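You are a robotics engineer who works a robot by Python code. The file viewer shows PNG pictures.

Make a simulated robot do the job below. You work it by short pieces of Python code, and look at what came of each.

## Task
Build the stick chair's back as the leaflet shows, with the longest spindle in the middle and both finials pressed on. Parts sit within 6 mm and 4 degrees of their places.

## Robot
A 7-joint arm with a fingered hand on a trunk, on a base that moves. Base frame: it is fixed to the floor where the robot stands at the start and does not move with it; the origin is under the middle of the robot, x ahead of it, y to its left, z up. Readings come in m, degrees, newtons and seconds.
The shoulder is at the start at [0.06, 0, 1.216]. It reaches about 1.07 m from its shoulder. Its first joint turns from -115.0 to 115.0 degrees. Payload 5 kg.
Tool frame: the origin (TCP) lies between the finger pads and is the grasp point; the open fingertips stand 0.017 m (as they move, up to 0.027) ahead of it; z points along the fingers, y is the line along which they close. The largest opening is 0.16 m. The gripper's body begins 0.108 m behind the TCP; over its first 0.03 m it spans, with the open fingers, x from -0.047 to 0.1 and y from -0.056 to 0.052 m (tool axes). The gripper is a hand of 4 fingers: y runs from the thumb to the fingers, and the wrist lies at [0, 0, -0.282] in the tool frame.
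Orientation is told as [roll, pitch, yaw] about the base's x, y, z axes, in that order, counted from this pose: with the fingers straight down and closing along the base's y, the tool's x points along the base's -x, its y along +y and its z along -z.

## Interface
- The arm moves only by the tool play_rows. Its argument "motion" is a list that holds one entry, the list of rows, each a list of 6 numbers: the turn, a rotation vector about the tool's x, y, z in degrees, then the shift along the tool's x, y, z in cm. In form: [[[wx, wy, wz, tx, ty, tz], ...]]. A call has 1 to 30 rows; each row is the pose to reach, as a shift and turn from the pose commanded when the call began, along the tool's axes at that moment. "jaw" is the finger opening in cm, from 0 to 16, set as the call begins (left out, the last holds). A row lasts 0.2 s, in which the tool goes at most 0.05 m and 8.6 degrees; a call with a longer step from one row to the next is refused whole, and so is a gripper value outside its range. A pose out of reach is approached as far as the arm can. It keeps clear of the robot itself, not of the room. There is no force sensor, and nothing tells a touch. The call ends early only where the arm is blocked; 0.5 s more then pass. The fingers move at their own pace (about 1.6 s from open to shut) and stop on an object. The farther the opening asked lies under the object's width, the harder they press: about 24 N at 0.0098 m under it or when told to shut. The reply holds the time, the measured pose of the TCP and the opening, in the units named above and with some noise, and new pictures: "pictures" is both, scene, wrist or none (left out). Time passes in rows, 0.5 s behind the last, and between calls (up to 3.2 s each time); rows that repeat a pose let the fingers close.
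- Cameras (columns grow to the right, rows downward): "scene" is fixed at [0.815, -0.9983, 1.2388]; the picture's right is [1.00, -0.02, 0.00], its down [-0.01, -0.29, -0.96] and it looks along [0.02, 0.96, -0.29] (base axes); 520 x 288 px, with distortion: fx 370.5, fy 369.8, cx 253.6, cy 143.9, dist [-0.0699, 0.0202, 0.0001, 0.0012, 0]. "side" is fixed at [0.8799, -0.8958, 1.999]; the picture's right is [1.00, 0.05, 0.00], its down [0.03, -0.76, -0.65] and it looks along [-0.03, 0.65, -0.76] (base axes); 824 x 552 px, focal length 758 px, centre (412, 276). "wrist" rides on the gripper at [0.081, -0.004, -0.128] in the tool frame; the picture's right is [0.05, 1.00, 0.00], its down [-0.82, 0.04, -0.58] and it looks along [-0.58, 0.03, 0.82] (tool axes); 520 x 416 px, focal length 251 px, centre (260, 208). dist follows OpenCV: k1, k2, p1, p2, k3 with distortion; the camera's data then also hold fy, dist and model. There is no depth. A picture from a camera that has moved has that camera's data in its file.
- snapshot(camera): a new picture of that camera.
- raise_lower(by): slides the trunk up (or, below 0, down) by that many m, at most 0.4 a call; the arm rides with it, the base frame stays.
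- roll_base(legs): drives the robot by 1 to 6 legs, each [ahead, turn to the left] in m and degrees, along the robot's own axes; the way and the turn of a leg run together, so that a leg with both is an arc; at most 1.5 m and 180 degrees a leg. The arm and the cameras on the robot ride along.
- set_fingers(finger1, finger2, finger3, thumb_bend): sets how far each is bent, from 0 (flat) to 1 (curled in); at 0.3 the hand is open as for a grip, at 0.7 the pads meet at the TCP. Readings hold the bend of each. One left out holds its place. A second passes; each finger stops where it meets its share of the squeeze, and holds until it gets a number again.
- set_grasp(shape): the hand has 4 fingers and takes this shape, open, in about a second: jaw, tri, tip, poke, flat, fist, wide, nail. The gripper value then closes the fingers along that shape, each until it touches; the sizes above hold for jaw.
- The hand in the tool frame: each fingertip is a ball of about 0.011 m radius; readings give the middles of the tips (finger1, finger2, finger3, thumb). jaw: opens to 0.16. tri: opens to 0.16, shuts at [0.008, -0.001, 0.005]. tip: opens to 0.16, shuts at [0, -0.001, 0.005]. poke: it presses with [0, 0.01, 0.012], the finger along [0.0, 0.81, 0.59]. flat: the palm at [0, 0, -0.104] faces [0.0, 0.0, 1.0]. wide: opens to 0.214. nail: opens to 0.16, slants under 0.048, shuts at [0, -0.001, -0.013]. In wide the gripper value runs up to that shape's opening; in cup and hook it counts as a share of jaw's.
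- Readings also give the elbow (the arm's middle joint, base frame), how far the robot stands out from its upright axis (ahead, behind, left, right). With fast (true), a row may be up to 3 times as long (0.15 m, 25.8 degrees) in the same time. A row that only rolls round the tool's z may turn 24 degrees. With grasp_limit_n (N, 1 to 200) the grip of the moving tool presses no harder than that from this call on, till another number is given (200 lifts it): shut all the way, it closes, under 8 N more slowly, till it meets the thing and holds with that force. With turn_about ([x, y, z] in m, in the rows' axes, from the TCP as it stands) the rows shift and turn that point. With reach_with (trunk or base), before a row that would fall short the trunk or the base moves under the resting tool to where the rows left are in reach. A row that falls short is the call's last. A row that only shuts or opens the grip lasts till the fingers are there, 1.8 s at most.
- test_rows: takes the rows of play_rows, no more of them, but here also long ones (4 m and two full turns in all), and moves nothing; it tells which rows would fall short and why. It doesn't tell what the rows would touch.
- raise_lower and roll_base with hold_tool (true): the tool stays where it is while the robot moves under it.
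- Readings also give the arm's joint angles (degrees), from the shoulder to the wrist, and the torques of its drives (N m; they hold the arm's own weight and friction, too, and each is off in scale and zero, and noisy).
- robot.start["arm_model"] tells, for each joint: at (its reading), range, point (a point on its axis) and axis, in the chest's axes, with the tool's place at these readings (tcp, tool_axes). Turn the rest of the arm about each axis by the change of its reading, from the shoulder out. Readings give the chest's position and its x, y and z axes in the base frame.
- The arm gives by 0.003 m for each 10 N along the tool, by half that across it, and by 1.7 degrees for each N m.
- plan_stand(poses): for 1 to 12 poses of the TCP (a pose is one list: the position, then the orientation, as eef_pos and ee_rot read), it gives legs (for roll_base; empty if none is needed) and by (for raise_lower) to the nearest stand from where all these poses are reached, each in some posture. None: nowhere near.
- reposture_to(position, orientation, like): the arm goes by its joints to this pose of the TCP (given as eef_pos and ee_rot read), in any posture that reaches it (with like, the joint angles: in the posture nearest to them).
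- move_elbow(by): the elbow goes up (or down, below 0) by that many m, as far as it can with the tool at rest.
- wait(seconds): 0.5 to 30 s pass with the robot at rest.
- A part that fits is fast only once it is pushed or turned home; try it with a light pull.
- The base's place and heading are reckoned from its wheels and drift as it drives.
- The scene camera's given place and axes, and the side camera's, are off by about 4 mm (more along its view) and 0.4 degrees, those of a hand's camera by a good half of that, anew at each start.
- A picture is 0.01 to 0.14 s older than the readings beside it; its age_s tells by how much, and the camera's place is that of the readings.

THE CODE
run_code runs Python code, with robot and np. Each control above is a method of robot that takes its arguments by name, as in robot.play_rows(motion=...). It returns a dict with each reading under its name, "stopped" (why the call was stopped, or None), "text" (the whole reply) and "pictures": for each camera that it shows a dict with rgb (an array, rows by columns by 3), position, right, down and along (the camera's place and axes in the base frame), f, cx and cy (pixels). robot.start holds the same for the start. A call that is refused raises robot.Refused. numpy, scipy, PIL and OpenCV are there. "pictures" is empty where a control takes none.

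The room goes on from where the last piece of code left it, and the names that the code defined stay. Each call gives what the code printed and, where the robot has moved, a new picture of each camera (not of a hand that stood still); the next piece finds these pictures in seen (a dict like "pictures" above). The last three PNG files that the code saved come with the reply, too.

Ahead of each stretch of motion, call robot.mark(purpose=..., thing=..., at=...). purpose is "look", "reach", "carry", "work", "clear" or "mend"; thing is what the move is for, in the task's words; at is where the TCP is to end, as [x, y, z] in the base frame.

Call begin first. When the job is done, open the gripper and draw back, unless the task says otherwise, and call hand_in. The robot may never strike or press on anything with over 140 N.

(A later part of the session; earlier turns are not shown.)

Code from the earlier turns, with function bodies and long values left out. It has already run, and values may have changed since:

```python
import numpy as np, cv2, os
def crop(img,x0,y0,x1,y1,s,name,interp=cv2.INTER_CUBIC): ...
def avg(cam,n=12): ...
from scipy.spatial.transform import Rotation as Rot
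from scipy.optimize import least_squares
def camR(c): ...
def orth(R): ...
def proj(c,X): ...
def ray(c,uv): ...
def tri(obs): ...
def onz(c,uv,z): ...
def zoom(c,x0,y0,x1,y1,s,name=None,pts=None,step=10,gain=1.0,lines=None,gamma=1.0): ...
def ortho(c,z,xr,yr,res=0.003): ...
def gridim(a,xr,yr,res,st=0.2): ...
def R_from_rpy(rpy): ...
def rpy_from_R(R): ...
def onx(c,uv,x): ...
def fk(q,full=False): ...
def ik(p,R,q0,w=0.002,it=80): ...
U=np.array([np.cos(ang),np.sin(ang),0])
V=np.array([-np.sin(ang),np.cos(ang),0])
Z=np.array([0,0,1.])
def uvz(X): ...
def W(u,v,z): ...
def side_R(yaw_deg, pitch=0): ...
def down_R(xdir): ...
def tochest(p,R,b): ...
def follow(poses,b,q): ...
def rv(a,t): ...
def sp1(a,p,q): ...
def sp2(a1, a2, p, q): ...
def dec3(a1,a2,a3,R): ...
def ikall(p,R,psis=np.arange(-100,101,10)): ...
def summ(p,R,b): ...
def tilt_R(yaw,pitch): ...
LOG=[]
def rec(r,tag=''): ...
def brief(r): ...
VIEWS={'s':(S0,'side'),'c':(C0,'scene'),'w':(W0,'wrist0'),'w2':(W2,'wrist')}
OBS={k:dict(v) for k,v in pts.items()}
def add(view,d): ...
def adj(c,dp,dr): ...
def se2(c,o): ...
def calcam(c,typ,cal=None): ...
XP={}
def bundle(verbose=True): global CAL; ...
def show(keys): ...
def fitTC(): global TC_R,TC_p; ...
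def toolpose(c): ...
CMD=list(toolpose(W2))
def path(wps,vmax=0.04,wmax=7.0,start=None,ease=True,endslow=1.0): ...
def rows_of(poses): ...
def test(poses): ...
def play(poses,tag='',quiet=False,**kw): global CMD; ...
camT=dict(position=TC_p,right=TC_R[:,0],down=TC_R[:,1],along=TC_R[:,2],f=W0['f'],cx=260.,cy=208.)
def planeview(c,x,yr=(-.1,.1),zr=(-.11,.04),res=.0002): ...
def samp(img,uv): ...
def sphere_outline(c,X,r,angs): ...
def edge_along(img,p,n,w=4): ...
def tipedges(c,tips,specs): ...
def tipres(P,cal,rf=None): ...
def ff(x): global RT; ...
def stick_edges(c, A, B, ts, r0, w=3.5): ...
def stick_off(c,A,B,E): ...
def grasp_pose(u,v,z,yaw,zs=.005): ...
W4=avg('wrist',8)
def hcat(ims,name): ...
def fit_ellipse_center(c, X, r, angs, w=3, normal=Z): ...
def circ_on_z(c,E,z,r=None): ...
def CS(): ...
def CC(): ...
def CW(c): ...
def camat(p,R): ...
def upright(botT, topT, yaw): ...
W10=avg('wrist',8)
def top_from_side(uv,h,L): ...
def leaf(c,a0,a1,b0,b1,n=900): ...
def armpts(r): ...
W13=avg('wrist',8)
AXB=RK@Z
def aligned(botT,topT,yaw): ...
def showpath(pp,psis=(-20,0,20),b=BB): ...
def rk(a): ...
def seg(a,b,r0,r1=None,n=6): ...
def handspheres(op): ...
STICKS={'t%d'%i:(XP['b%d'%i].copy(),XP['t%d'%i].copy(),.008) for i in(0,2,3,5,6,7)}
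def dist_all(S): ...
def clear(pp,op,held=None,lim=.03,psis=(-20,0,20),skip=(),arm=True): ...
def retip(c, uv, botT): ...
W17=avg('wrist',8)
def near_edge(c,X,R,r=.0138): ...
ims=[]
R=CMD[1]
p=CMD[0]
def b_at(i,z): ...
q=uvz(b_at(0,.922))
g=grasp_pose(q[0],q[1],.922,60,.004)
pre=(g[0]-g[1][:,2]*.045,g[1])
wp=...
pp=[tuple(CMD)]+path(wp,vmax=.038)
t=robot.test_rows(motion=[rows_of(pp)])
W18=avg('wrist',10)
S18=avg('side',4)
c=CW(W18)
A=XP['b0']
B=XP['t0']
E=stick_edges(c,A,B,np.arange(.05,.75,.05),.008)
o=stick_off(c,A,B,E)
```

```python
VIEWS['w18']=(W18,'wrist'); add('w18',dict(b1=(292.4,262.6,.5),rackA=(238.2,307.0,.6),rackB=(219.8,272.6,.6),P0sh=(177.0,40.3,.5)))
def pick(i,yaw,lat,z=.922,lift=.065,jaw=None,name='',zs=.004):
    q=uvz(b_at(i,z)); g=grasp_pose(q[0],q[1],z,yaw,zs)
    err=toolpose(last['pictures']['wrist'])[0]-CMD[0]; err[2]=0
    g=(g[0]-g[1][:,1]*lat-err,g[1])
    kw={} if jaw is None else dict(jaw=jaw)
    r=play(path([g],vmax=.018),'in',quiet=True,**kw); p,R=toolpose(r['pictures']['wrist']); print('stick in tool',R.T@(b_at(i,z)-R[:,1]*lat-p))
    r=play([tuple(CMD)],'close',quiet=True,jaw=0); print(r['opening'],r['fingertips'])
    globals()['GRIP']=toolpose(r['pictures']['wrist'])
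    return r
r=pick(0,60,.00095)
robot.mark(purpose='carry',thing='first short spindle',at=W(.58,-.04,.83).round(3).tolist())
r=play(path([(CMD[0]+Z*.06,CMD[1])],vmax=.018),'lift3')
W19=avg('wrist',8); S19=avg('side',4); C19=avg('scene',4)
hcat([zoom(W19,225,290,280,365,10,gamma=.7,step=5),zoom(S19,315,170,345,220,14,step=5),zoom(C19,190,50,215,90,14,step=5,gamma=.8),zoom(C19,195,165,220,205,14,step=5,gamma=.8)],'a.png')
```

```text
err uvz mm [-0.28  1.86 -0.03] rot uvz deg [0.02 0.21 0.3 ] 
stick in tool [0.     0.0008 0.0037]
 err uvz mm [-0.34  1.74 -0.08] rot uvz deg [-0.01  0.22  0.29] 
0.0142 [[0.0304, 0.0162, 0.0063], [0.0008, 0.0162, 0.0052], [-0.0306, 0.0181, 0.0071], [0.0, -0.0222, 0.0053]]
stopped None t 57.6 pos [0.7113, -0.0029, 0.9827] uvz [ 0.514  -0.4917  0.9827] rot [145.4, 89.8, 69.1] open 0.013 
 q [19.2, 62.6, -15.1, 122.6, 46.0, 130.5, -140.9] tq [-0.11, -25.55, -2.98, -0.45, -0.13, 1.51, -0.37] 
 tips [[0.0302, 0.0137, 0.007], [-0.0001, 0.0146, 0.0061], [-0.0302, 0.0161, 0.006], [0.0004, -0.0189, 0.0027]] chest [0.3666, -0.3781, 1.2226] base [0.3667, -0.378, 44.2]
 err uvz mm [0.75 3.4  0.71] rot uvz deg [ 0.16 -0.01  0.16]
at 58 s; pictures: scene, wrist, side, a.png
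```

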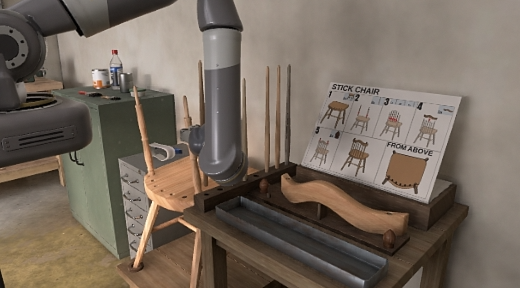

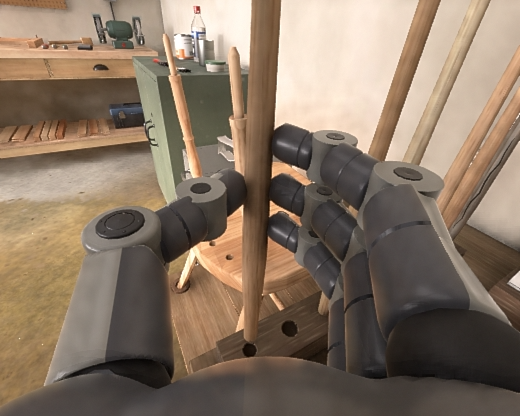

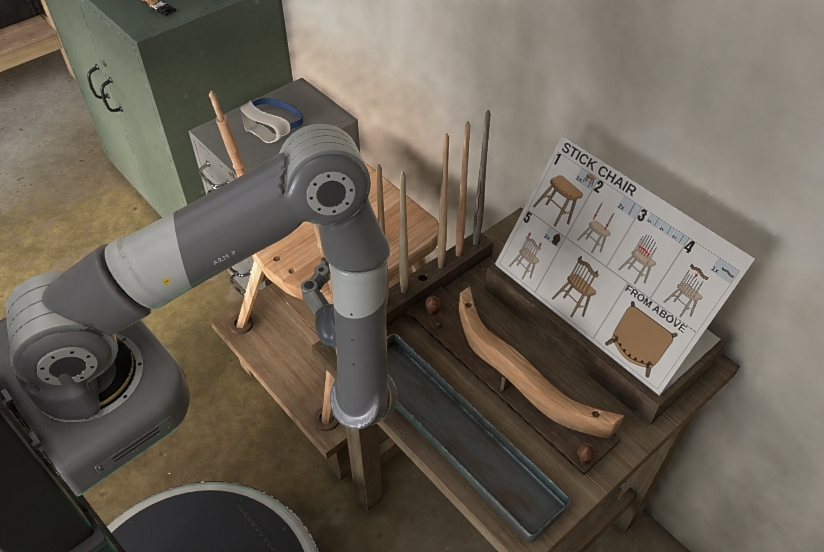

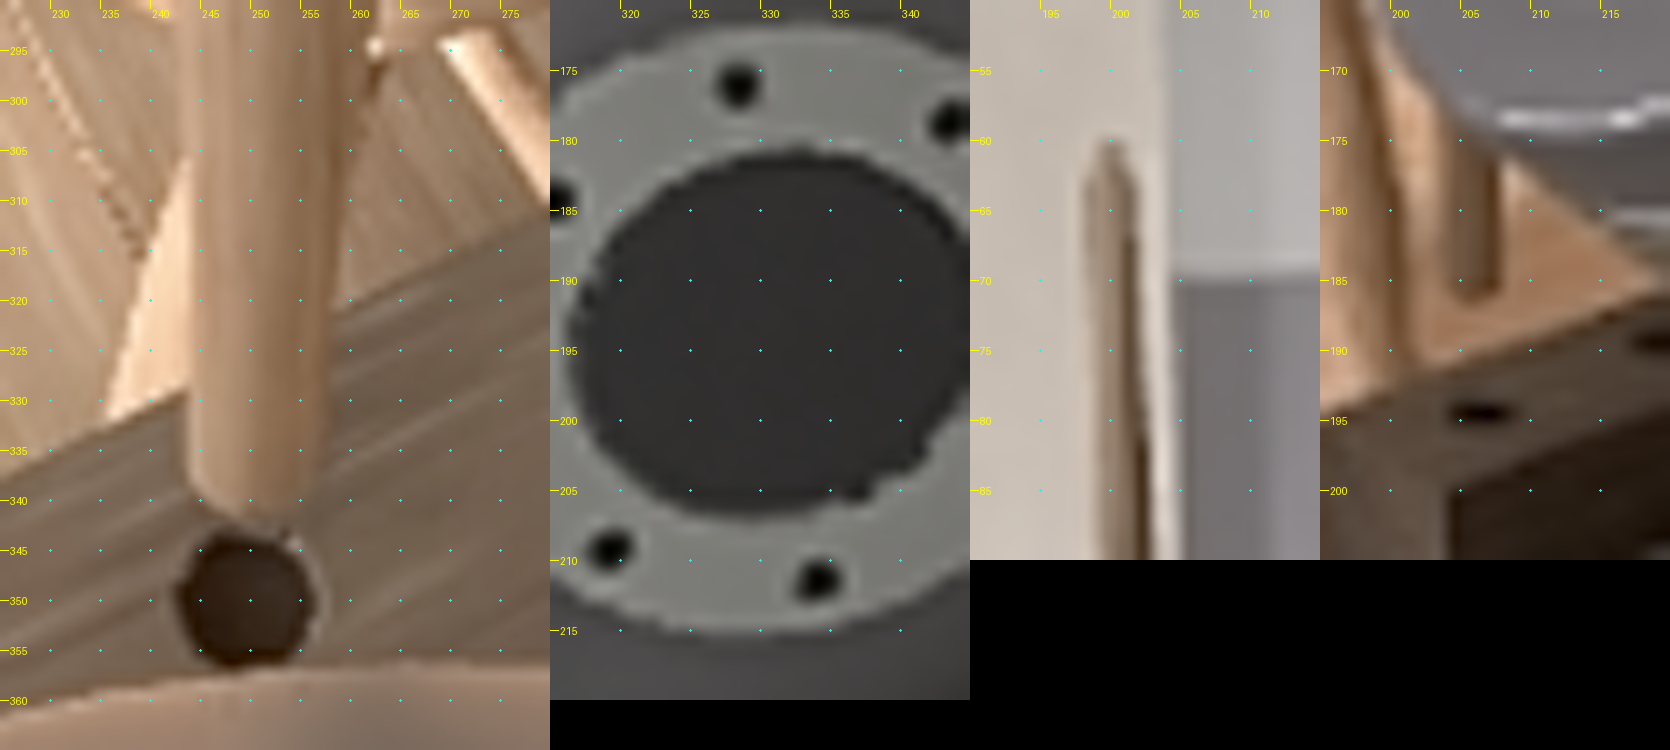

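```python
VIEWS['w19']=(W19,'wrist'); add('w19',dict(b0=(249.8,350.3,.4))); OBS['b0']['c']=(206.4,194.5,.3)
bundle(False); show(['b0','b1','h1','P0sh'])
def fit_held(Wc,tipuv,L,x0,other=(),rad=lambda s:np.interp(s,[0,.035,.09,.2,.26],[.007,.0073,.0095,.0078,.0068]),zs=.004,plot=None):
    p,R=toolpose(Wc); ct=CW(camT); ct['rgbf']=Wc['rgbf']
    x=np.array([x0,0,zs,0,zs])
    def ends(x):
        b=x[:3]; d=np.array([0,x[3]-x[1],x[4]-x[2]]); d[0]=np.sqrt(L*L-d@d); return b,b+d
    b0=onx(ct,tipuv,x0); x[:3]=b0
    for it,w in enumerate((5,2.5)):
        b,t=ends(x); ts=np.r_[np.arange(.01,.125,.01),np.arange(.215,.275,.007)]/L
        E=[e for e in stick_edges(ct,b,t,ts,lambda tt:rad(tt*L),w) if e[3]>12]
        def f(x):
            b,t=ends(x); o=stick_off(ct,b,t,E); good=np.abs(o[:,2]-2*rad(o[:,0]*L))<.0022
            out=[o[:,1]/.0006*good,(proj(ct,b)[0]-tipuv)/.4,[(b[0]-x0)/.002],[((b+(t-b)*(-b[0]/L))[2]-zs)/.0015],[(t[2]-b[2])/.008]]
            for cam,which,uv in other: out.append((proj(cam,p+R@(b if which=='b' else t))[0]-uv)/.4)
            return np.concatenate(out)
        s=least_squares(f,x,x_scale=.001,loss='soft_l1'); x=s.x
    b,t=ends(x); print('bot',b,'top',t,'res',s.fun.round(1))
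    if plot: zoom(Wc,200,0,320,360,3,plot,pts=[e[1] for e in E]+[e[2] for e in E]+[proj(ct,b)[0]],step=0)
    return b,t
bot,res=tri([(CW(W19),np.array((250.6,335.8))),(CC(),np.array((206.1,186.2)))]); p19,R19=toolpose(W19); print(uvz(bot),R19.T@(bot-p19),(R19.T@(bot-p19))[0]+GRIP[0][2])
ZB=(R19.T@(bot-p19))[0]+GRIP[0][2]
L0=XP['t0'][2]-ZB; print(L0)
botT,topT=fit_held(W19,(250.6,335.8),L0,ZB-GRIP[0][2],[(CC(),'b',(206.1,186.2)),(CC(),'t',(200.1,59.9))],plot='a.png')
del STICKS['t0']
def heldspheres(botT,topT): return np.array(seg(botT+[.007,0,0],topT-[.005,0,0],.008,.008,n=30))
Rh=aligned(botT,topT,40); hov=(XP['h1']+AXB*.012-Rh@botT,Rh); print(uvz(hov[0]))
wp=[(W(.495,-.43,.975),side_R(62)),(W(.485,-.31,.94),side_R(60)),(W(.505,-.17,.895),rk(2)@side_R(50)),(hov[0]-Rh[:,2]*.035+Z*.012,Rh),hov]
pp=path(wp,vmax=.038); print(len(pp)); test(pp+[(hov[0]-AXB*.045,Rh)]); clear(pp+[(hov[0]-AXB*.042,Rh)],.014,heldspheres(botT,topT),lim=.05); showpath(pp)
```

```text
b0 [ 0.5165 -0.4868  0.7828] [0.6 0.6 0.8]
b1 [ 0.5681 -0.4885  0.783 ] [0.5 0.7 0.9]
h1 [ 0.5951 -0.0396  0.6747] [0.8 1.8 1.4]
P0sh [0.5934 0.0166 0.973 ] [0.9 2.  0.9]
[ 0.5179 -0.4843  0.808 ] [-0.1747  0.0003  0.0058] 0.7471807935829113
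0.3621749662905358
bot [-0.1747 -0.0001  0.0057] top [ 0.1875 -0.0012  0.002 ] res [ 0.1  0.5 -0.2 -0.2  0.6  0.1  0.3  0.2  0.1 -0.2 -0.4  0.   0.2  0.1  0.2 -0.1 -0.  -0.   0.  -0.6  0.   0.  -0.  -0.5 -1.  -0.  -0.7  0. ]
[ 0.574  -0.0424  0.8603]
15
every row is in reach
fingertips at the last pose, as now bent (base frame): [[0.461, 0.37, 0.847], [0.464, 0.372, 0.817], [0.467, 0.373, 0.787], [0.43, 0.373, 0.815]]
clear: held-seat -8mm@15, held-rack 19mm@1, hand-P0 29mm@14, held-P0 39mm@14
[ 0.508 -0.477  0.981] 61 -20:[ 125   44  137 -146] | 0:[ 125   51  109 -130] | 20:[ 125   51   86 -117]
[ 0.499 -0.448  0.978] 62 -20:[ 127   46  137 -148] | 0:[ 127   54  109 -133] | 20:[ 127   54   86 -120]
[ 0.493 -0.411  0.971] 62 -20:[ 129   50  139 -152] | 0:[ 129   58  110 -137] | 20:[ 129   59   86 -126]
[ 0.488 -0.376  0.962] 62 -20:[ 131   54  142 -155] | 0:[ 131   62  113 -141] | 20:[ 131   65   89 -132]
[ 0.486 -0.341  0.95 ] 61 -20:[ 132   58  146 -159] | 0:[ 132   67  117 -146] | 20:[ 132   71   92 -138]
[ 0.485 -0.305  0.939] 60 -20:[ 131   62  151 -161] | 0:[ 131   72  122 -150] | 20:[ 131   76   98 -144]
[ 0.487 -0.27   0.927] 58 -20:[ 131   68  157 -163] | 0:[ 131   78  128 -153] | 20:[ 131   81  104 -149]
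[ 0.492 -0.235  0.915] 56 -20:[ 129   78  160 -161] | 0:[ 129   85  134 -156] | 20:[ 129   87  112 -154]
[ 0.499 -0.201  0.904] 53 -20:[ 126   95  157 -153] | 0:[ 126   93  139 -156] | 20:[ 126   93  120 -157]
[ 0.506 -0.166  0.894] 50 -20:[ 123  115  148 -141] | 0:[ 123  105  140 -152] | 20:[ 123  101  125 -158]
[ 0.516 -0.131  0.886] 46 -20:[ 119  135  138 -129] | 0:[ 119  119  137 -147] | 20:[ 119  110  129 -158]
[ 0.529 -0.097  0.879] 42 -20:[ 113  151  127 -121] | 0:[ 113  134  131 -141] | 20:[ 113  120  128 -156]
[ 0.547 -0.065  0.87 ] 40 -20:[ 106  161  118 -117] | 0:[ 106  143  124 -136] | 20:[ 106  129  123 -152]
[ 0.565 -0.048  0.863] 40 -20:[ 102  163  113 -115] | 0:[ 102  146  118 -133] | 20:[ 102  132  118 -149]
[ 0.574 -0.042  0.86 ] 40 -20:[ 100  163  111 -115] | 0:[ 100  147  116 -132] | 20:[ 100  133  116 -147]
at 58 s; pictures: scene, wrist, side, a.png
```

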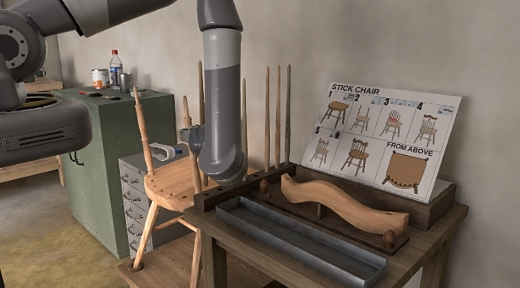

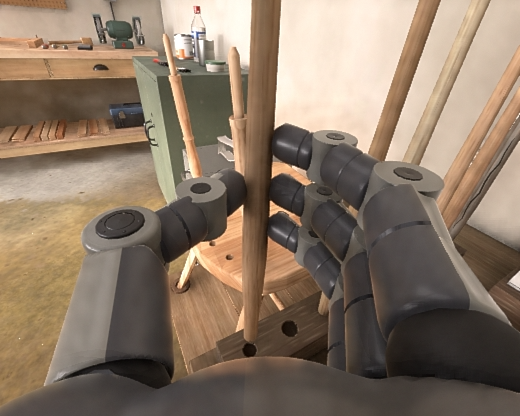

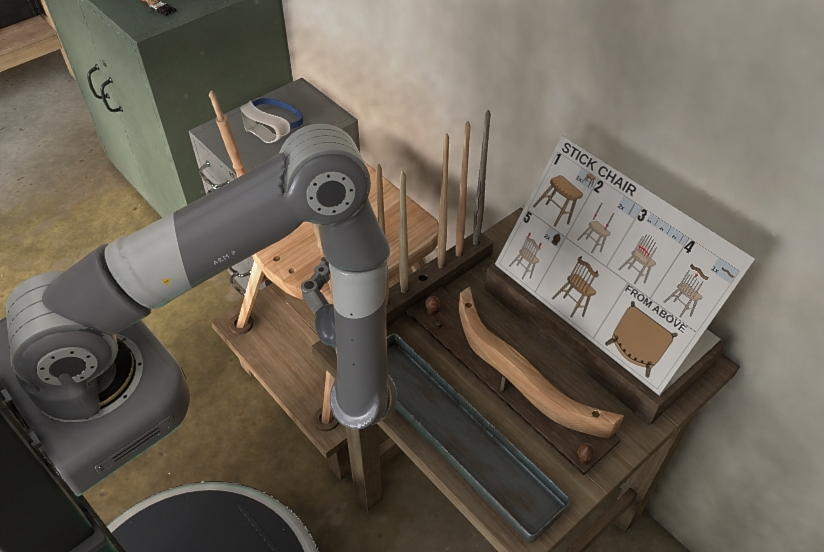

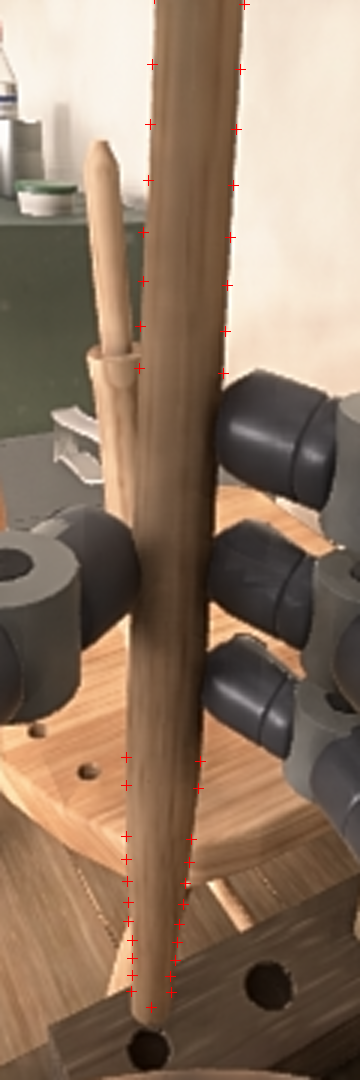

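```python
wp[-1]=(hov[0]-W(0,.0013,0),hov[1]); pp=path(wp,vmax=.038)
r=play(pp,'carry3')
def look_hole(i,name='a.png',extra=True):
    global WL,SL,CL,pL,RL
    WL=avg('wrist',8); SL=avg('side',3); CL=avg('scene',3); pL,RL=toolpose(WL)
    b=pL+RL@botT; t=pL+RL@topT; h=XP['h%d'%i]; print('tip',uvz(b),'hole',uvz(h),'along',(b-h)@AXB,'tilt',np.degrees(uvz((t-b)/np.linalg.norm(t-b)-AXB))[:2].round(2)); print('px',proj(CW(WL),[b,h]))
    ims=[zoom(WL,230,315,272,362,15,step=5,pts=proj(CW(WL),[h,b]),gamma=.9)]
    if extra:
        u=proj(CS(),[h,t]); ims.append(zoom(SL,u[1,0]-12,u[1,1]-12,u[0,0]+15,u[0,1]+12,5,pts=proj(CS(),[h,b,t])))
        u=proj(CC(),[h,t]); ims.append(zoom(CL,u[1,0]-10,u[1,1]-8,u[0,0]+10,u[0,1]+8,7,pts=proj(CC(),[h,b,t])))
    hcat(ims,name)
look_hole(1)
```

```text
stopped None t 61.1 pos [0.4479, 0.3617, 0.859] uvz [ 0.5739 -0.0459  0.859 ] rot [134.3, 84.8, 37.7] open 0.013 
 q [-19.8, 87.7, 24.2, 99.3, 124.7, 112.7, -155.7] tq [-0.46, -29.37, 5.17, -1.48, -0.78, 0.96, -0.29] 
 tips [[0.0302, 0.0137, 0.007], [-0.0001, 0.0146, 0.0061], [-0.0297, 0.0158, 0.0059], [0.0008, -0.0203, 0.0043]] chest [0.3667, -0.379, 1.2214] base [0.3667, -0.3781, 44.2]
 err uvz mm [-0.48 -1.35 -1.03] rot uvz deg [-0.15 -0.03 -0.05] 
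tip [ 0.5936 -0.0427  0.6857] hole [ 0.5951 -0.0396  0.6747] along 0.011017539098402104 tilt [-0.03  0.15]
px [[250.3799 335.8148]
 [248.2037 338.7889]]
at 61 s; pictures: scene, wrist, side, a.png
```

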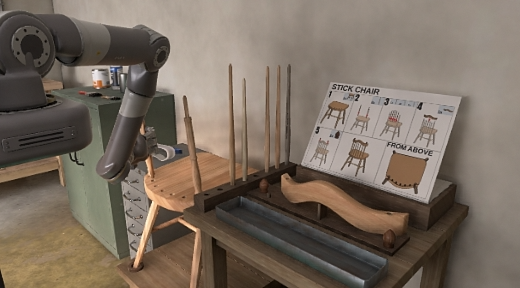

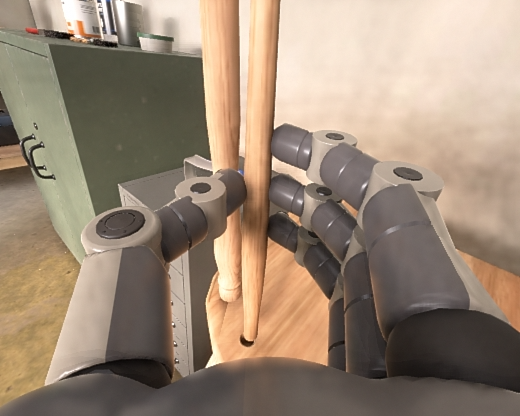

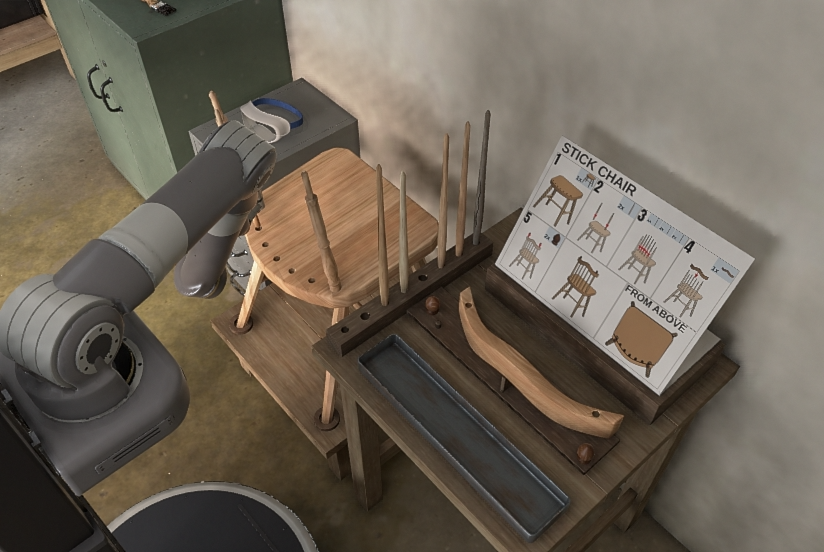

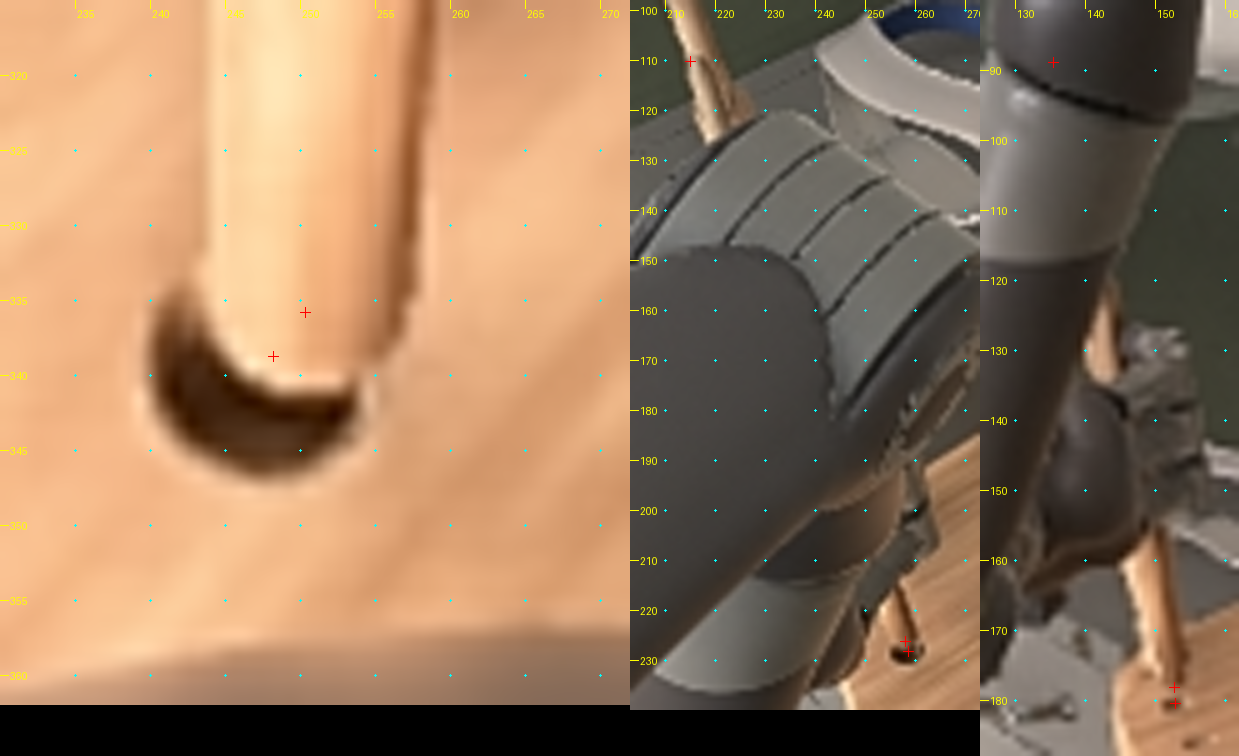

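```python
nview=[20]
def to_mouth(i,holeuv,tipuv,depth=0.0,extra=np.zeros(3)):
    global botT,topT
    if holeuv is not None:
        k='w%d'%nview[0]; nview[0]+=1; VIEWS[k]=(WL,'wrist'); add(k,{'h%d'%i:(*holeuv,.4)}); bundle(False)
    nb=retip(WL,tipuv,botT); topT=topT-(nb-botT); botT=nb
    h=XP['h%d'%i] if holeuv is None else onz(CW(WL),holeuv,XP['h%d'%i][2])
    d=h-AXB*depth-(pL+RL@botT)+extra; print('hole',uvz(h),uvz(XP['h%d'%i]),'move',uvz(d))
    return play(path([(CMD[0]+d,CMD[1])],vmax=.007),'mouth',quiet=True)
robot.mark(purpose='work',thing='first short spindle',at=W(.58,-.042,.815).round(3).tolist())
r=to_mouth(1,(247.3,339.4),(250.3,335.0)); look_hole(1,extra=False)
```

```text
hole [ 0.5942 -0.0394  0.6743] [ 0.5945 -0.0395  0.6743] move [ 0.0001  0.0029 -0.0114]
 err uvz mm [-0.59  2.76 -1.37] rot uvz deg [-0.16  0.02  0.12] 
tip [ 0.594  -0.0352  0.674 ] hole [ 0.5945 -0.0395  0.6743] along -0.00030194372430808616 tilt [-0.17  0.  ]
px [[250.3    335.    ]
 [253.8122 337.1827]]
at 62 s; pictures: scene, wrist, side, a.png
```

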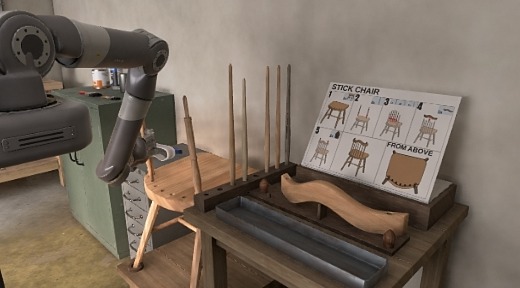

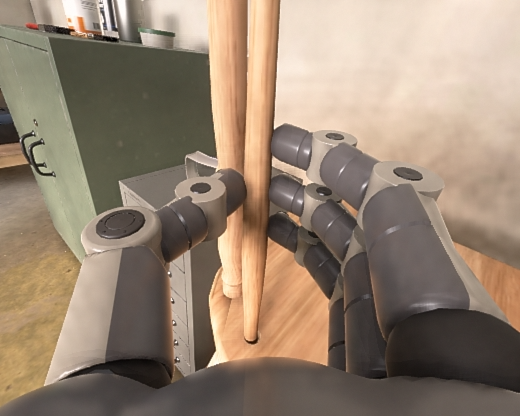

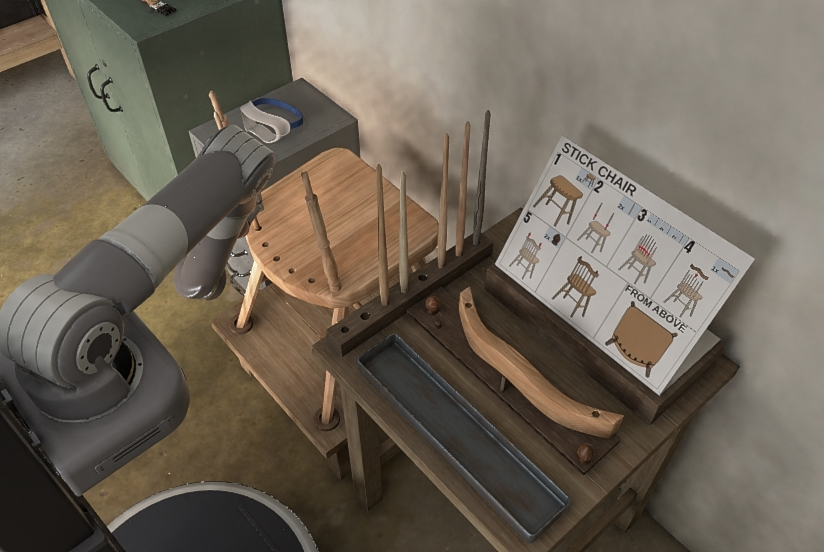

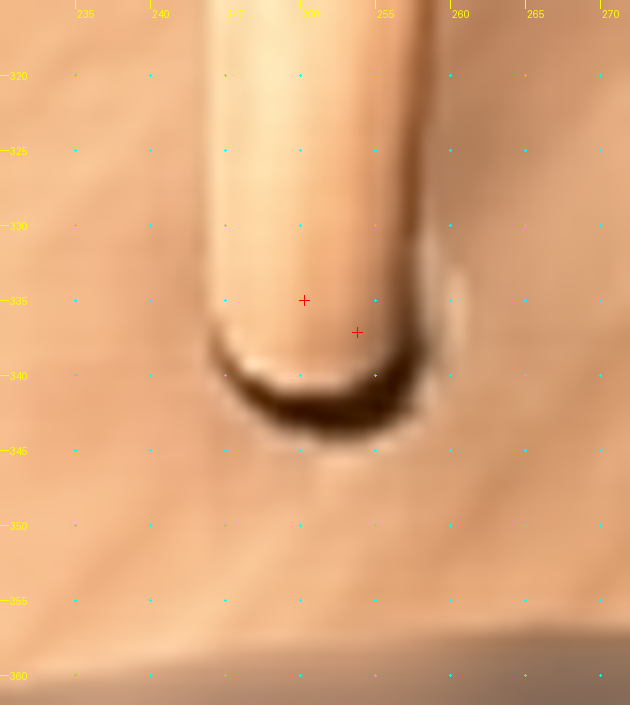

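```python
print(last['chest position'],last['chest axes'],last['joint angles'])
print(LOG[-2][1]['chest position'],LOG[-2][1]['chest axes'],LOG[-2][1]['joint angles'])
for i in range(3):
    r=robot.snapshot(camera='wrist'); c=r['pictures']['wrist']; print(r.get('clock'),c['age_s'],(uvz(toolpose(c)[0]-CMD[0])*1000).round(2))
print((uvz(toolpose(seen['wrist'])[0]-CMD[0])*1000).round(2))
look_hole(1,extra=True)
```

```text
[0.3666, -0.379, 1.2214] [[0.7169, 0.6971, -0.0001], [-0.6971, 0.7169, -0.0002], [-0.0001, 0.0002, 1.0]] [-20.4, 89.2, 24.2, 97.3, 125.0, 112.1, -155.3]
[0.3667, -0.379, 1.2214] [[0.7169, 0.6971, -0.0001], [-0.6971, 0.7169, -0.0002], [-0.0001, 0.0003, 1.0]] [-19.8, 87.7, 24.2, 99.3, 124.7, 112.7, -155.7]
None 0.031 [-0.59  2.76 -1.37]
None 0.031 [-0.59  2.76 -1.37]
None 0.031 [-0.59  2.76 -1.37]
[-0.59  2.76 -1.37]
tip [ 0.594  -0.0352  0.674 ] hole [ 0.5945 -0.0395  0.6743] along -0.00030194372430808616 tilt [-0.17  0.  ]
px [[250.3    335.    ]
 [253.8122 337.1827]]
at 62 s; pictures: a.png
```

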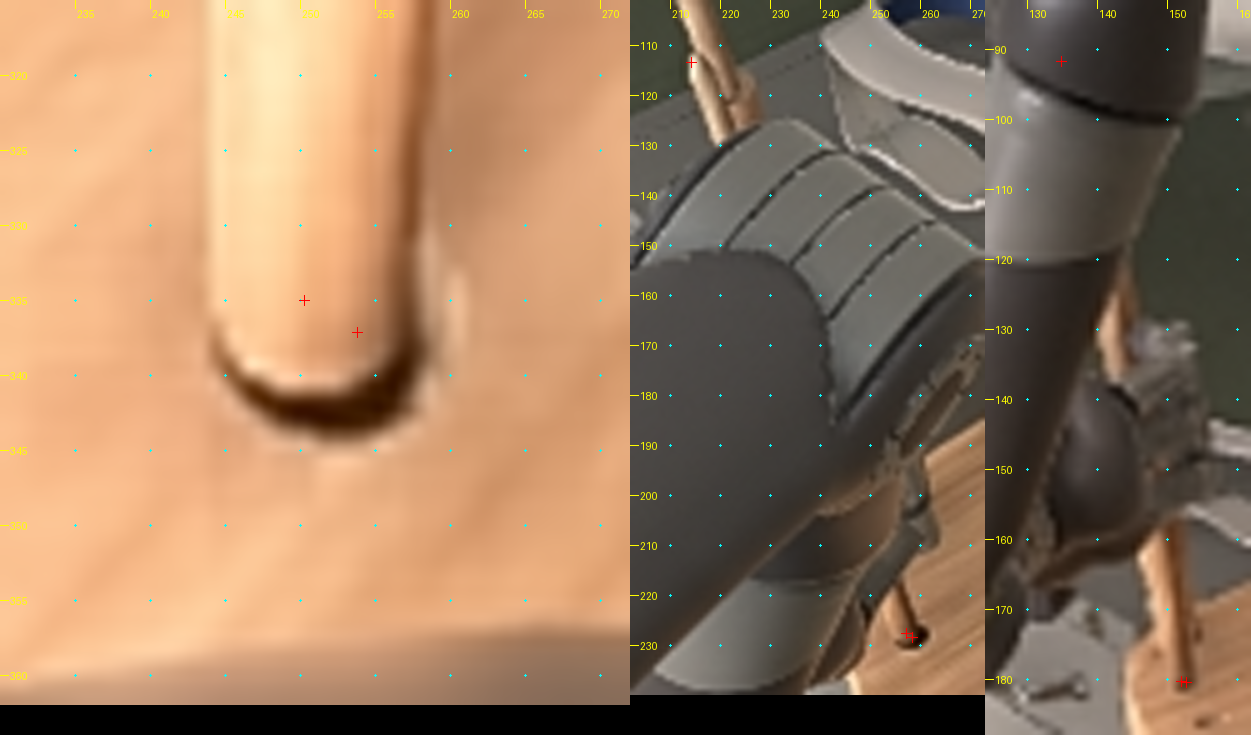

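```python
def vis_off(holeuv,tipuv):
    # offset that brings the tip onto the hole's axis, from the picture alone
    ct=CW(camT); b=onx(ct,tipuv,botT[0]); hgt=(pL+RL@b-XP[CURH])@AXB; h=onx(ct,holeuv,botT[0]-hgt)
    d=RL@(h-b); d-=AXB*(d@AXB); return d,hgt
CURH='h1'
d,hgt=vis_off((251.9,336.8),(250.3,334.8)); print(uvz(d),hgt)
p,R=CMD
r=play([(p+d,R),(p+d-AXB*.002,R),(p+d-AXB*.006,R)],'feed3'); look_hole(1,extra=False)
```

```text
[-0.0005 -0.0027 -0.0001] -0.00030441164826557375
stopped None t 63.2 pos [0.4454, 0.363, 0.8412] uvz [ 0.573  -0.0433  0.8412] rot [134.6, 84.8, 38.1] open 0.013 
 q [-20.5, 89.9, 23.8, 96.7, 124.4, 112.5, -155.1] tq [-1.03, -28.32, 5.05, -1.49, -0.66, 1.13, -0.37] 
 tips [[0.0302, 0.0137, 0.007], [-0.0001, 0.0146, 0.0061], [-0.0297, 0.0158, 0.0059], [0.0008, -0.0203, 0.0043]] chest [0.3667, -0.379, 1.2214] base [0.3667, -0.378, 44.2]
 err uvz mm [-1.26  2.15 -1.05] rot uvz deg [-0.04 -0.05  0.14] 
tip [ 0.5935 -0.0381  0.6683] hole [ 0.5945 -0.0395  0.6743] along -0.005900898132717747 tilt [-0.24 -0.12]
px [[250.3    335.    ]
 [252.4786 331.728 ]]
at 63 s; pictures: scene, wrist, side, a.png
```

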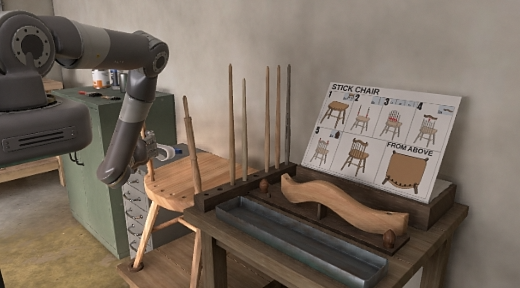

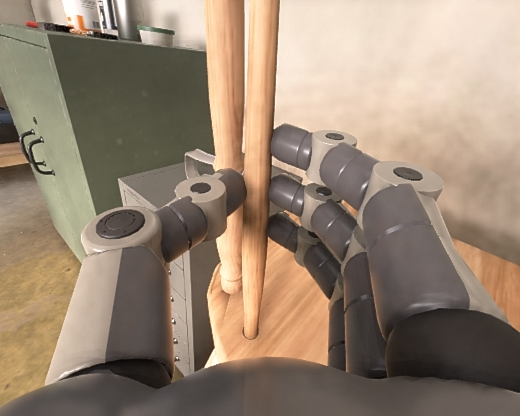

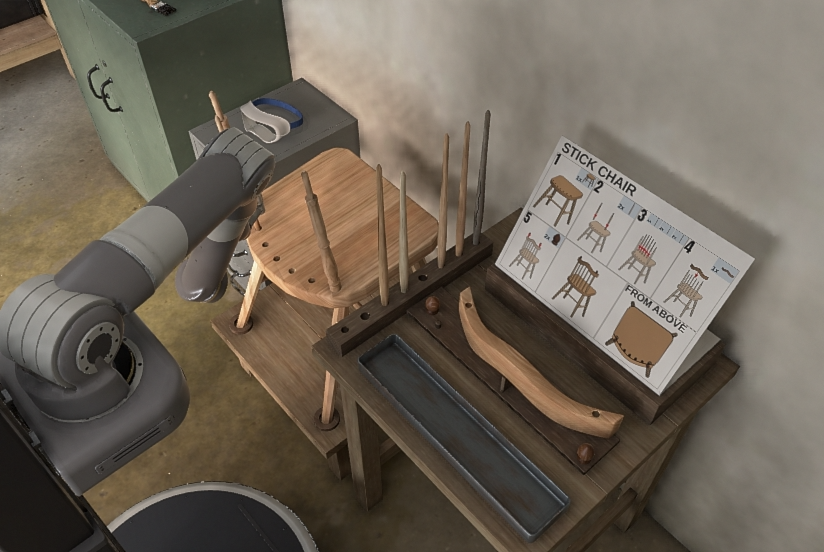

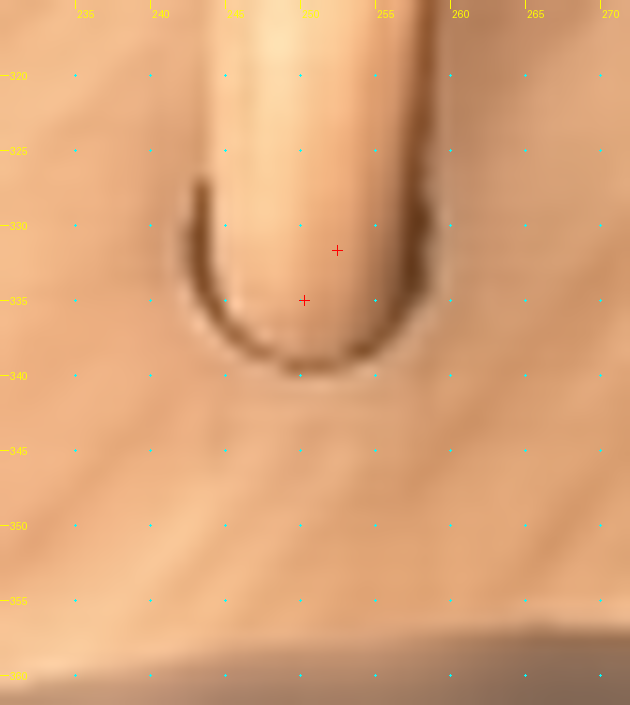

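```python
def force(r0,r1):
    # tool force estimate from the change of drive torques
    Rb=Rot.from_euler('z',r1['robot x, y, heading'][2],degrees=True).as_matrix()
    pp_,RR,Pj,Aj=fk(r1['joint angles'],True); J=np.cross(Aj,pp_-Pj)@Rb.T
    F=np.linalg.lstsq(J,-(np.array(r1['joint torques'])-np.array(r0['joint torques'])),rcond=None)[0]; return uvz(F).round(1)
r0=last
r=play(path([(CMD[0]-AXB*.028,CMD[1])],vmax=.008),'push3'); print('F',force(r0,r)); look_hole(1,extra=True)
```

```text
stopped None t 64.6 pos [0.4479, 0.3655, 0.8152] uvz [ 0.5765 -0.0432  0.8152] rot [134.4, 84.9, 37.9] open 0.013 
 q [-21.1, 93.6, 23.1, 92.1, 124.1, 111.4, -153.7] tq [-1.05, -29.69, 4.91, -1.34, -0.68, 1.15, -0.36] 
 tips [[0.0302, 0.0137, 0.007], [-0.0001, 0.0146, 0.0061], [-0.0297, 0.0158, 0.0059], [0.0008, -0.0203, 0.0043]] chest [0.3666, -0.3789, 1.2214] base [0.3667, -0.378, 44.2]
 err uvz mm [-0.41  1.62 -0.32] rot uvz deg [-0.16 -0.07  0.1 ] 
F [ 1.1  1.3 -2.5]
tip [ 0.5972 -0.0391  0.6412] hole [ 0.5945 -0.0395  0.6743] along -0.03327007907216872 tilt [-0.26  0.01]
px [[250.3    335.    ]
 [252.0018 316.8899]]
at 65 s; pictures: scene, wrist, side, a.png
```

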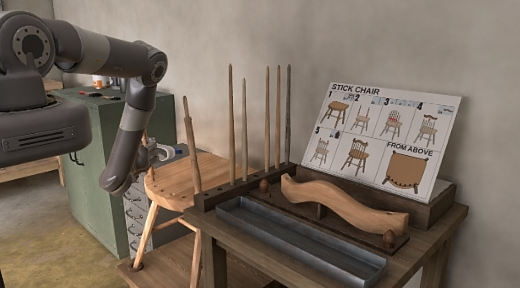

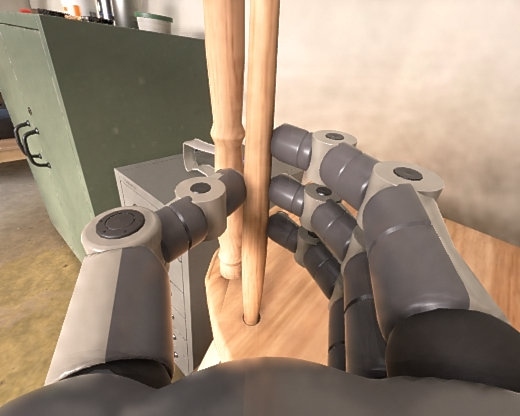

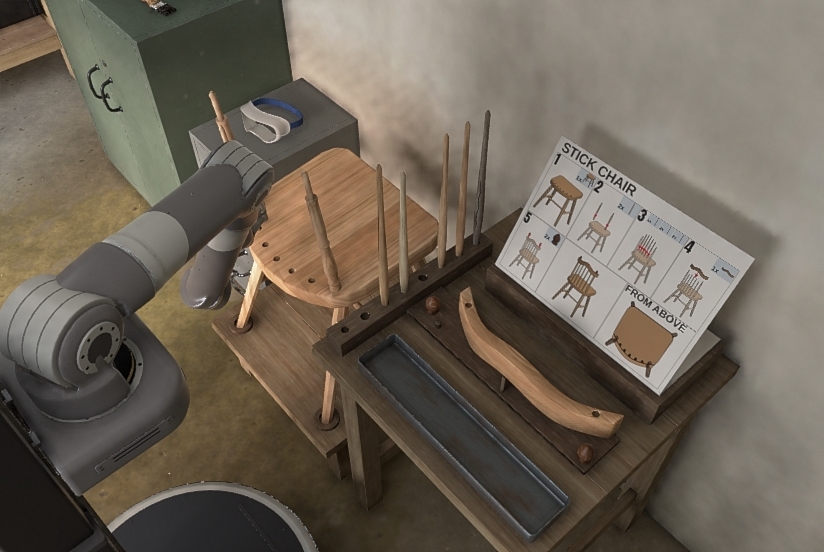

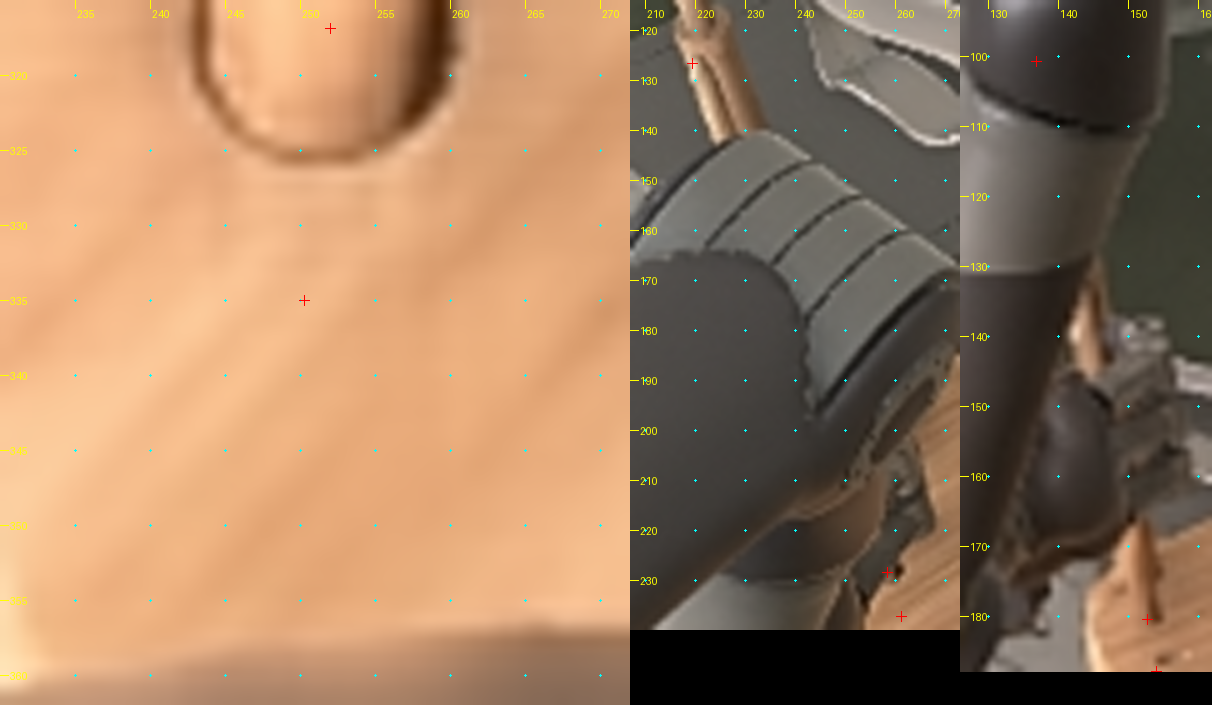

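```python
r=play(path([(CMD[0]-AXB*.006,CMD[1])],vmax=.004),'push3b'); print('F',force(r0,r)); p,R=toolpose(r['pictures']['wrist']); print((p+R@botT-XP['h1'])@AXB)
```

```text
stopped None t 65.6 pos [0.447, 0.3674, 0.8133] uvz [ 0.5771 -0.0412  0.8133] rot [136.0, 84.7, 39.5] open 0.013 
 q [-21.2, 94.2, 23.0, 91.2, 124.0, 111.3, -153.4] tq [-0.93, -23.95, 2.73, 0.23, 0.12, 0.23, -0.3] 
 tips [[0.0302, 0.0137, 0.007], [-0.0001, 0.0146, 0.0061], [-0.0297, 0.0158, 0.0059], [0.0008, -0.0203, 0.0043]] chest [0.3664, -0.3787, 1.2217] base [0.3667, -0.3781, 44.2]
 err uvz mm [-0.48  2.06  3.27] rot uvz deg [ 0.04 -0.04  0.14] 
F [-0.   0.5  6.9]
-0.035673707251752465
at 66 s; pictures: scene, wrist, side
```

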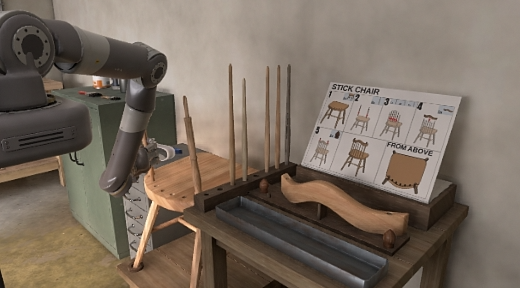

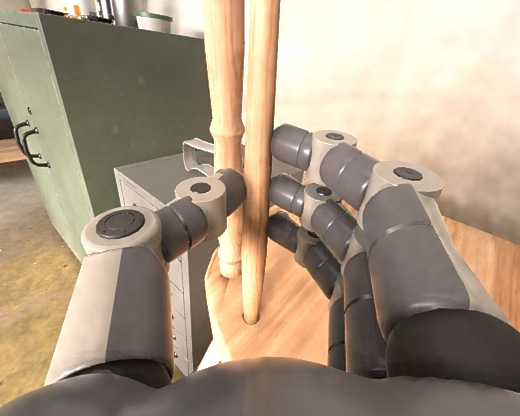

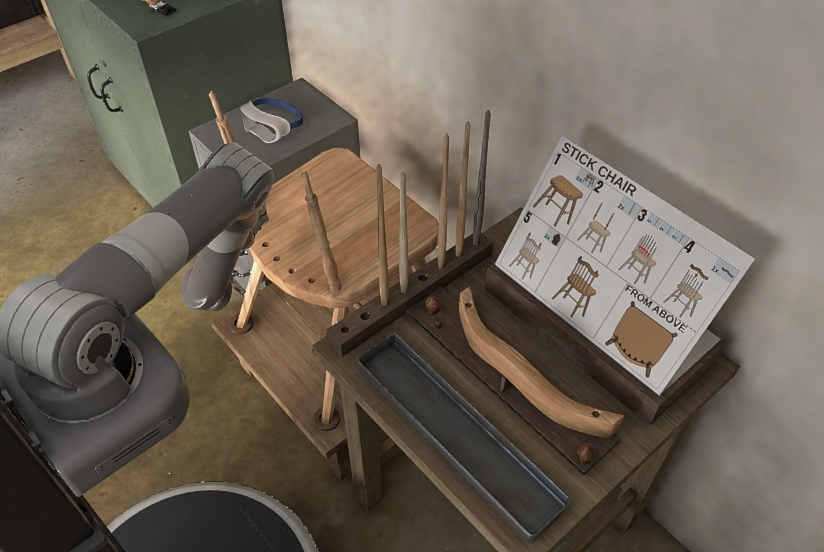

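```python
STICKS['S1']=(XP['h1'].copy(),XP['h1']+AXB*.327,.009)
def safe(pp):
    t=robot.test_rows(motion=[rows_of(pp)]); assert t['text'].startswith('every'),t['text']
def pre_of(i,yaw,back=.045,z=.922):
    q=uvz(b_at(i,z)); g=grasp_pose(q[0],q[1],z,yaw,.004); return g,(g[0]-g[1][:,2]*back-W(0,.0016,0),g[1])
p,R=CMD
g,pre=pre_of(5,78)
wp=[(p-R[:,2]*.04+Z*.012,R),(W(.505,-.17,.875),rk(2)@side_R(50)),(W(.49,-.31,.915),side_R(62)),(W(.51,-.46,.925),side_R(72)),(W(.58,-.548,.925),side_R(78)),(W(.70,-.552,.924),side_R(78)),pre]
pp=path(wp,vmax=.042); print(len(pp)); safe(pp+[g]); clear(pp,.03,lim=.04,psis=(-15,0,15)); clear([g],.03,lim=.04,psis=(-15,0,15))
```

```text
21
clear: hand-S1 6mm@0, hand-rail 24mm@20, hand-t3 30mm@18, hand-t2 31mm@16, hand-t5 32mm@20, arm-rail 32mm@20, hand-P0 37mm@0, hand-t6 39mm@20
clear: hand-t6 4mm@0, hand-t5 6mm@0, hand-rail 24mm@0, hand-t3 26mm@0, arm-rail 32mm@0
at 66 s; pictures: scene, wrist, side
```

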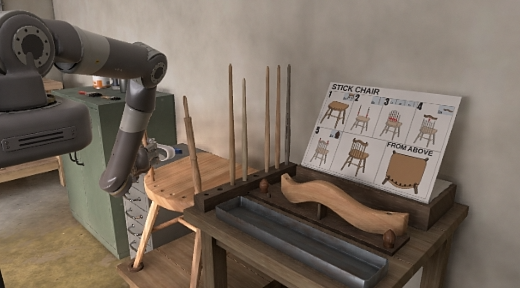

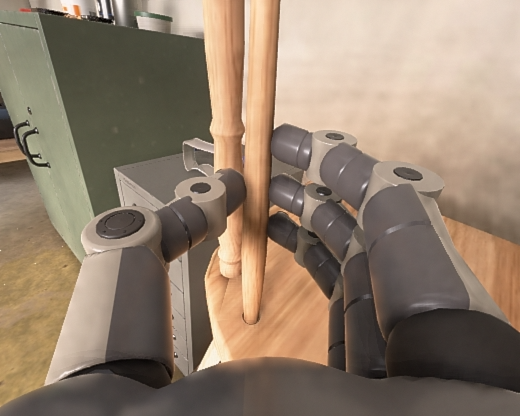

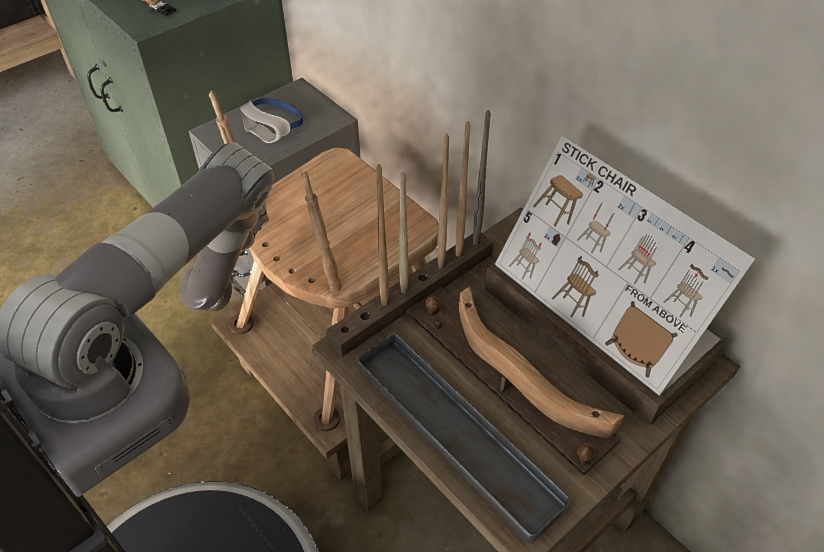

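```python
g,pre=pre_of(5,72)
wp=[(p-R[:,2]*.04+Z*.012,R),(W(.505,-.17,.875),rk(2)@side_R(50)),(W(.49,-.31,.915),side_R(62)),(W(.51,-.46,.925),side_R(70)),(W(.58,-.548,.925),side_R(72)),(W(.70,-.552,.924),side_R(72)),pre]
pp=path(wp,vmax=.042); safe(pp+[g]); clear(pp+[g],.03,lim=.03,psis=(-15,0,15))
robot.mark(purpose='clear',thing='first short spindle',at=wp[0][0].round(3).tolist())
r=play([tuple(CMD)],'rel3',jaw=3.0,quiet=True)
robot.mark(purpose='reach',thing='first medium spindle',at=g[0].round(3).tolist())
r=play(pp,'pre4')
def look_stick(i):
    global WL,SL,CL
    WL=avg('wrist',8); SL=avg('side',3); CL=avg('scene',3)
    c=CW(WL); A=XP['b%d'%i]; B=XP['t%d'%i]; rad=lambda z:np.interp(z,[.783,.84,.915,.963,1.0],[.0073,.0095,.0084,.0075,.0068])
    zs=np.arange(.85,1.0,.01); ts=(zs-A[2])/(B[2]-A[2])
    E=stick_edges(c,A,B,ts,lambda t:rad(A[2]+t*(B[2]-A[2])),3); o=stick_off(c,A,B,E); good=(np.abs(o[:,2]-2*rad(zs))<.0015)&(o[:,3]>10)
    print((o[good,1]*1000).round(1),(o[good,2]*1000).round(1)); lat=np.median(o[good,1]); print('lat',lat)
    tops=[STICKS[k][1] for k in STICKS if k[0] in'SP']
    hcat([zoom(WL,170,0,350,365,2.6,pts=list(proj(c,[XP['b%d'%j] for j in range(8)]))+[e[1] for e in E]+[e[2] for e in E],step=20),zoom(SL,200,80,345,300,4.3,pts=proj(CS(),tops)),zoom(CL,125,75,215,205,6,pts=proj(CC(),tops))],'a.png')
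    return lat
lat=look_stick(5)
```

```text
clear: hand-S1 6mm@0, hand-t6 6mm@20, hand-t5 6mm@20, hand-t3 17mm@20, hand-rail 24mm@20, hand-t2 29mm@15
 err uvz mm [ 0.31  3.02 -1.17] rot uvz deg [-0.01 -0.11 -0.03] 
stopped None t 71.2 pos [0.9251, 0.1334, 0.9223] uvz [ 0.7629 -0.54    0.9223] rot [-96.6, 89.8, -160.9] open 0.0292 
 q [13.9, 89.4, -24.3, 52.8, 58.6, 134.9, -98.8] tq [-0.93, -35.79, -4.38, -8.16, 1.38, 1.93, -0.36] 
 tips [[0.0299, 0.0256, 0.0064], [0.0, 0.0255, 0.0055], [-0.0296, 0.0246, 0.0068], [-0.0004, -0.0284, 0.004]] chest [0.3667, -0.3781, 1.2149] base [0.3667, -0.3781, 44.2]
 err uvz mm [ 0.18  1.49 -0.79] rot uvz deg [0.11 0.16 0.37] 
[0.6 0.4 0.8 0.9 1.  0.9 0.7 1.  1.  0.9 0.8 0.8] [18.  18.  17.7 16.1 16.4 15.7 15.2 14.9 14.2 13.6 13.1 12.6]
lat 0.0008469806874033706
at 71 s; pictures: scene, wrist, side, a.png
```

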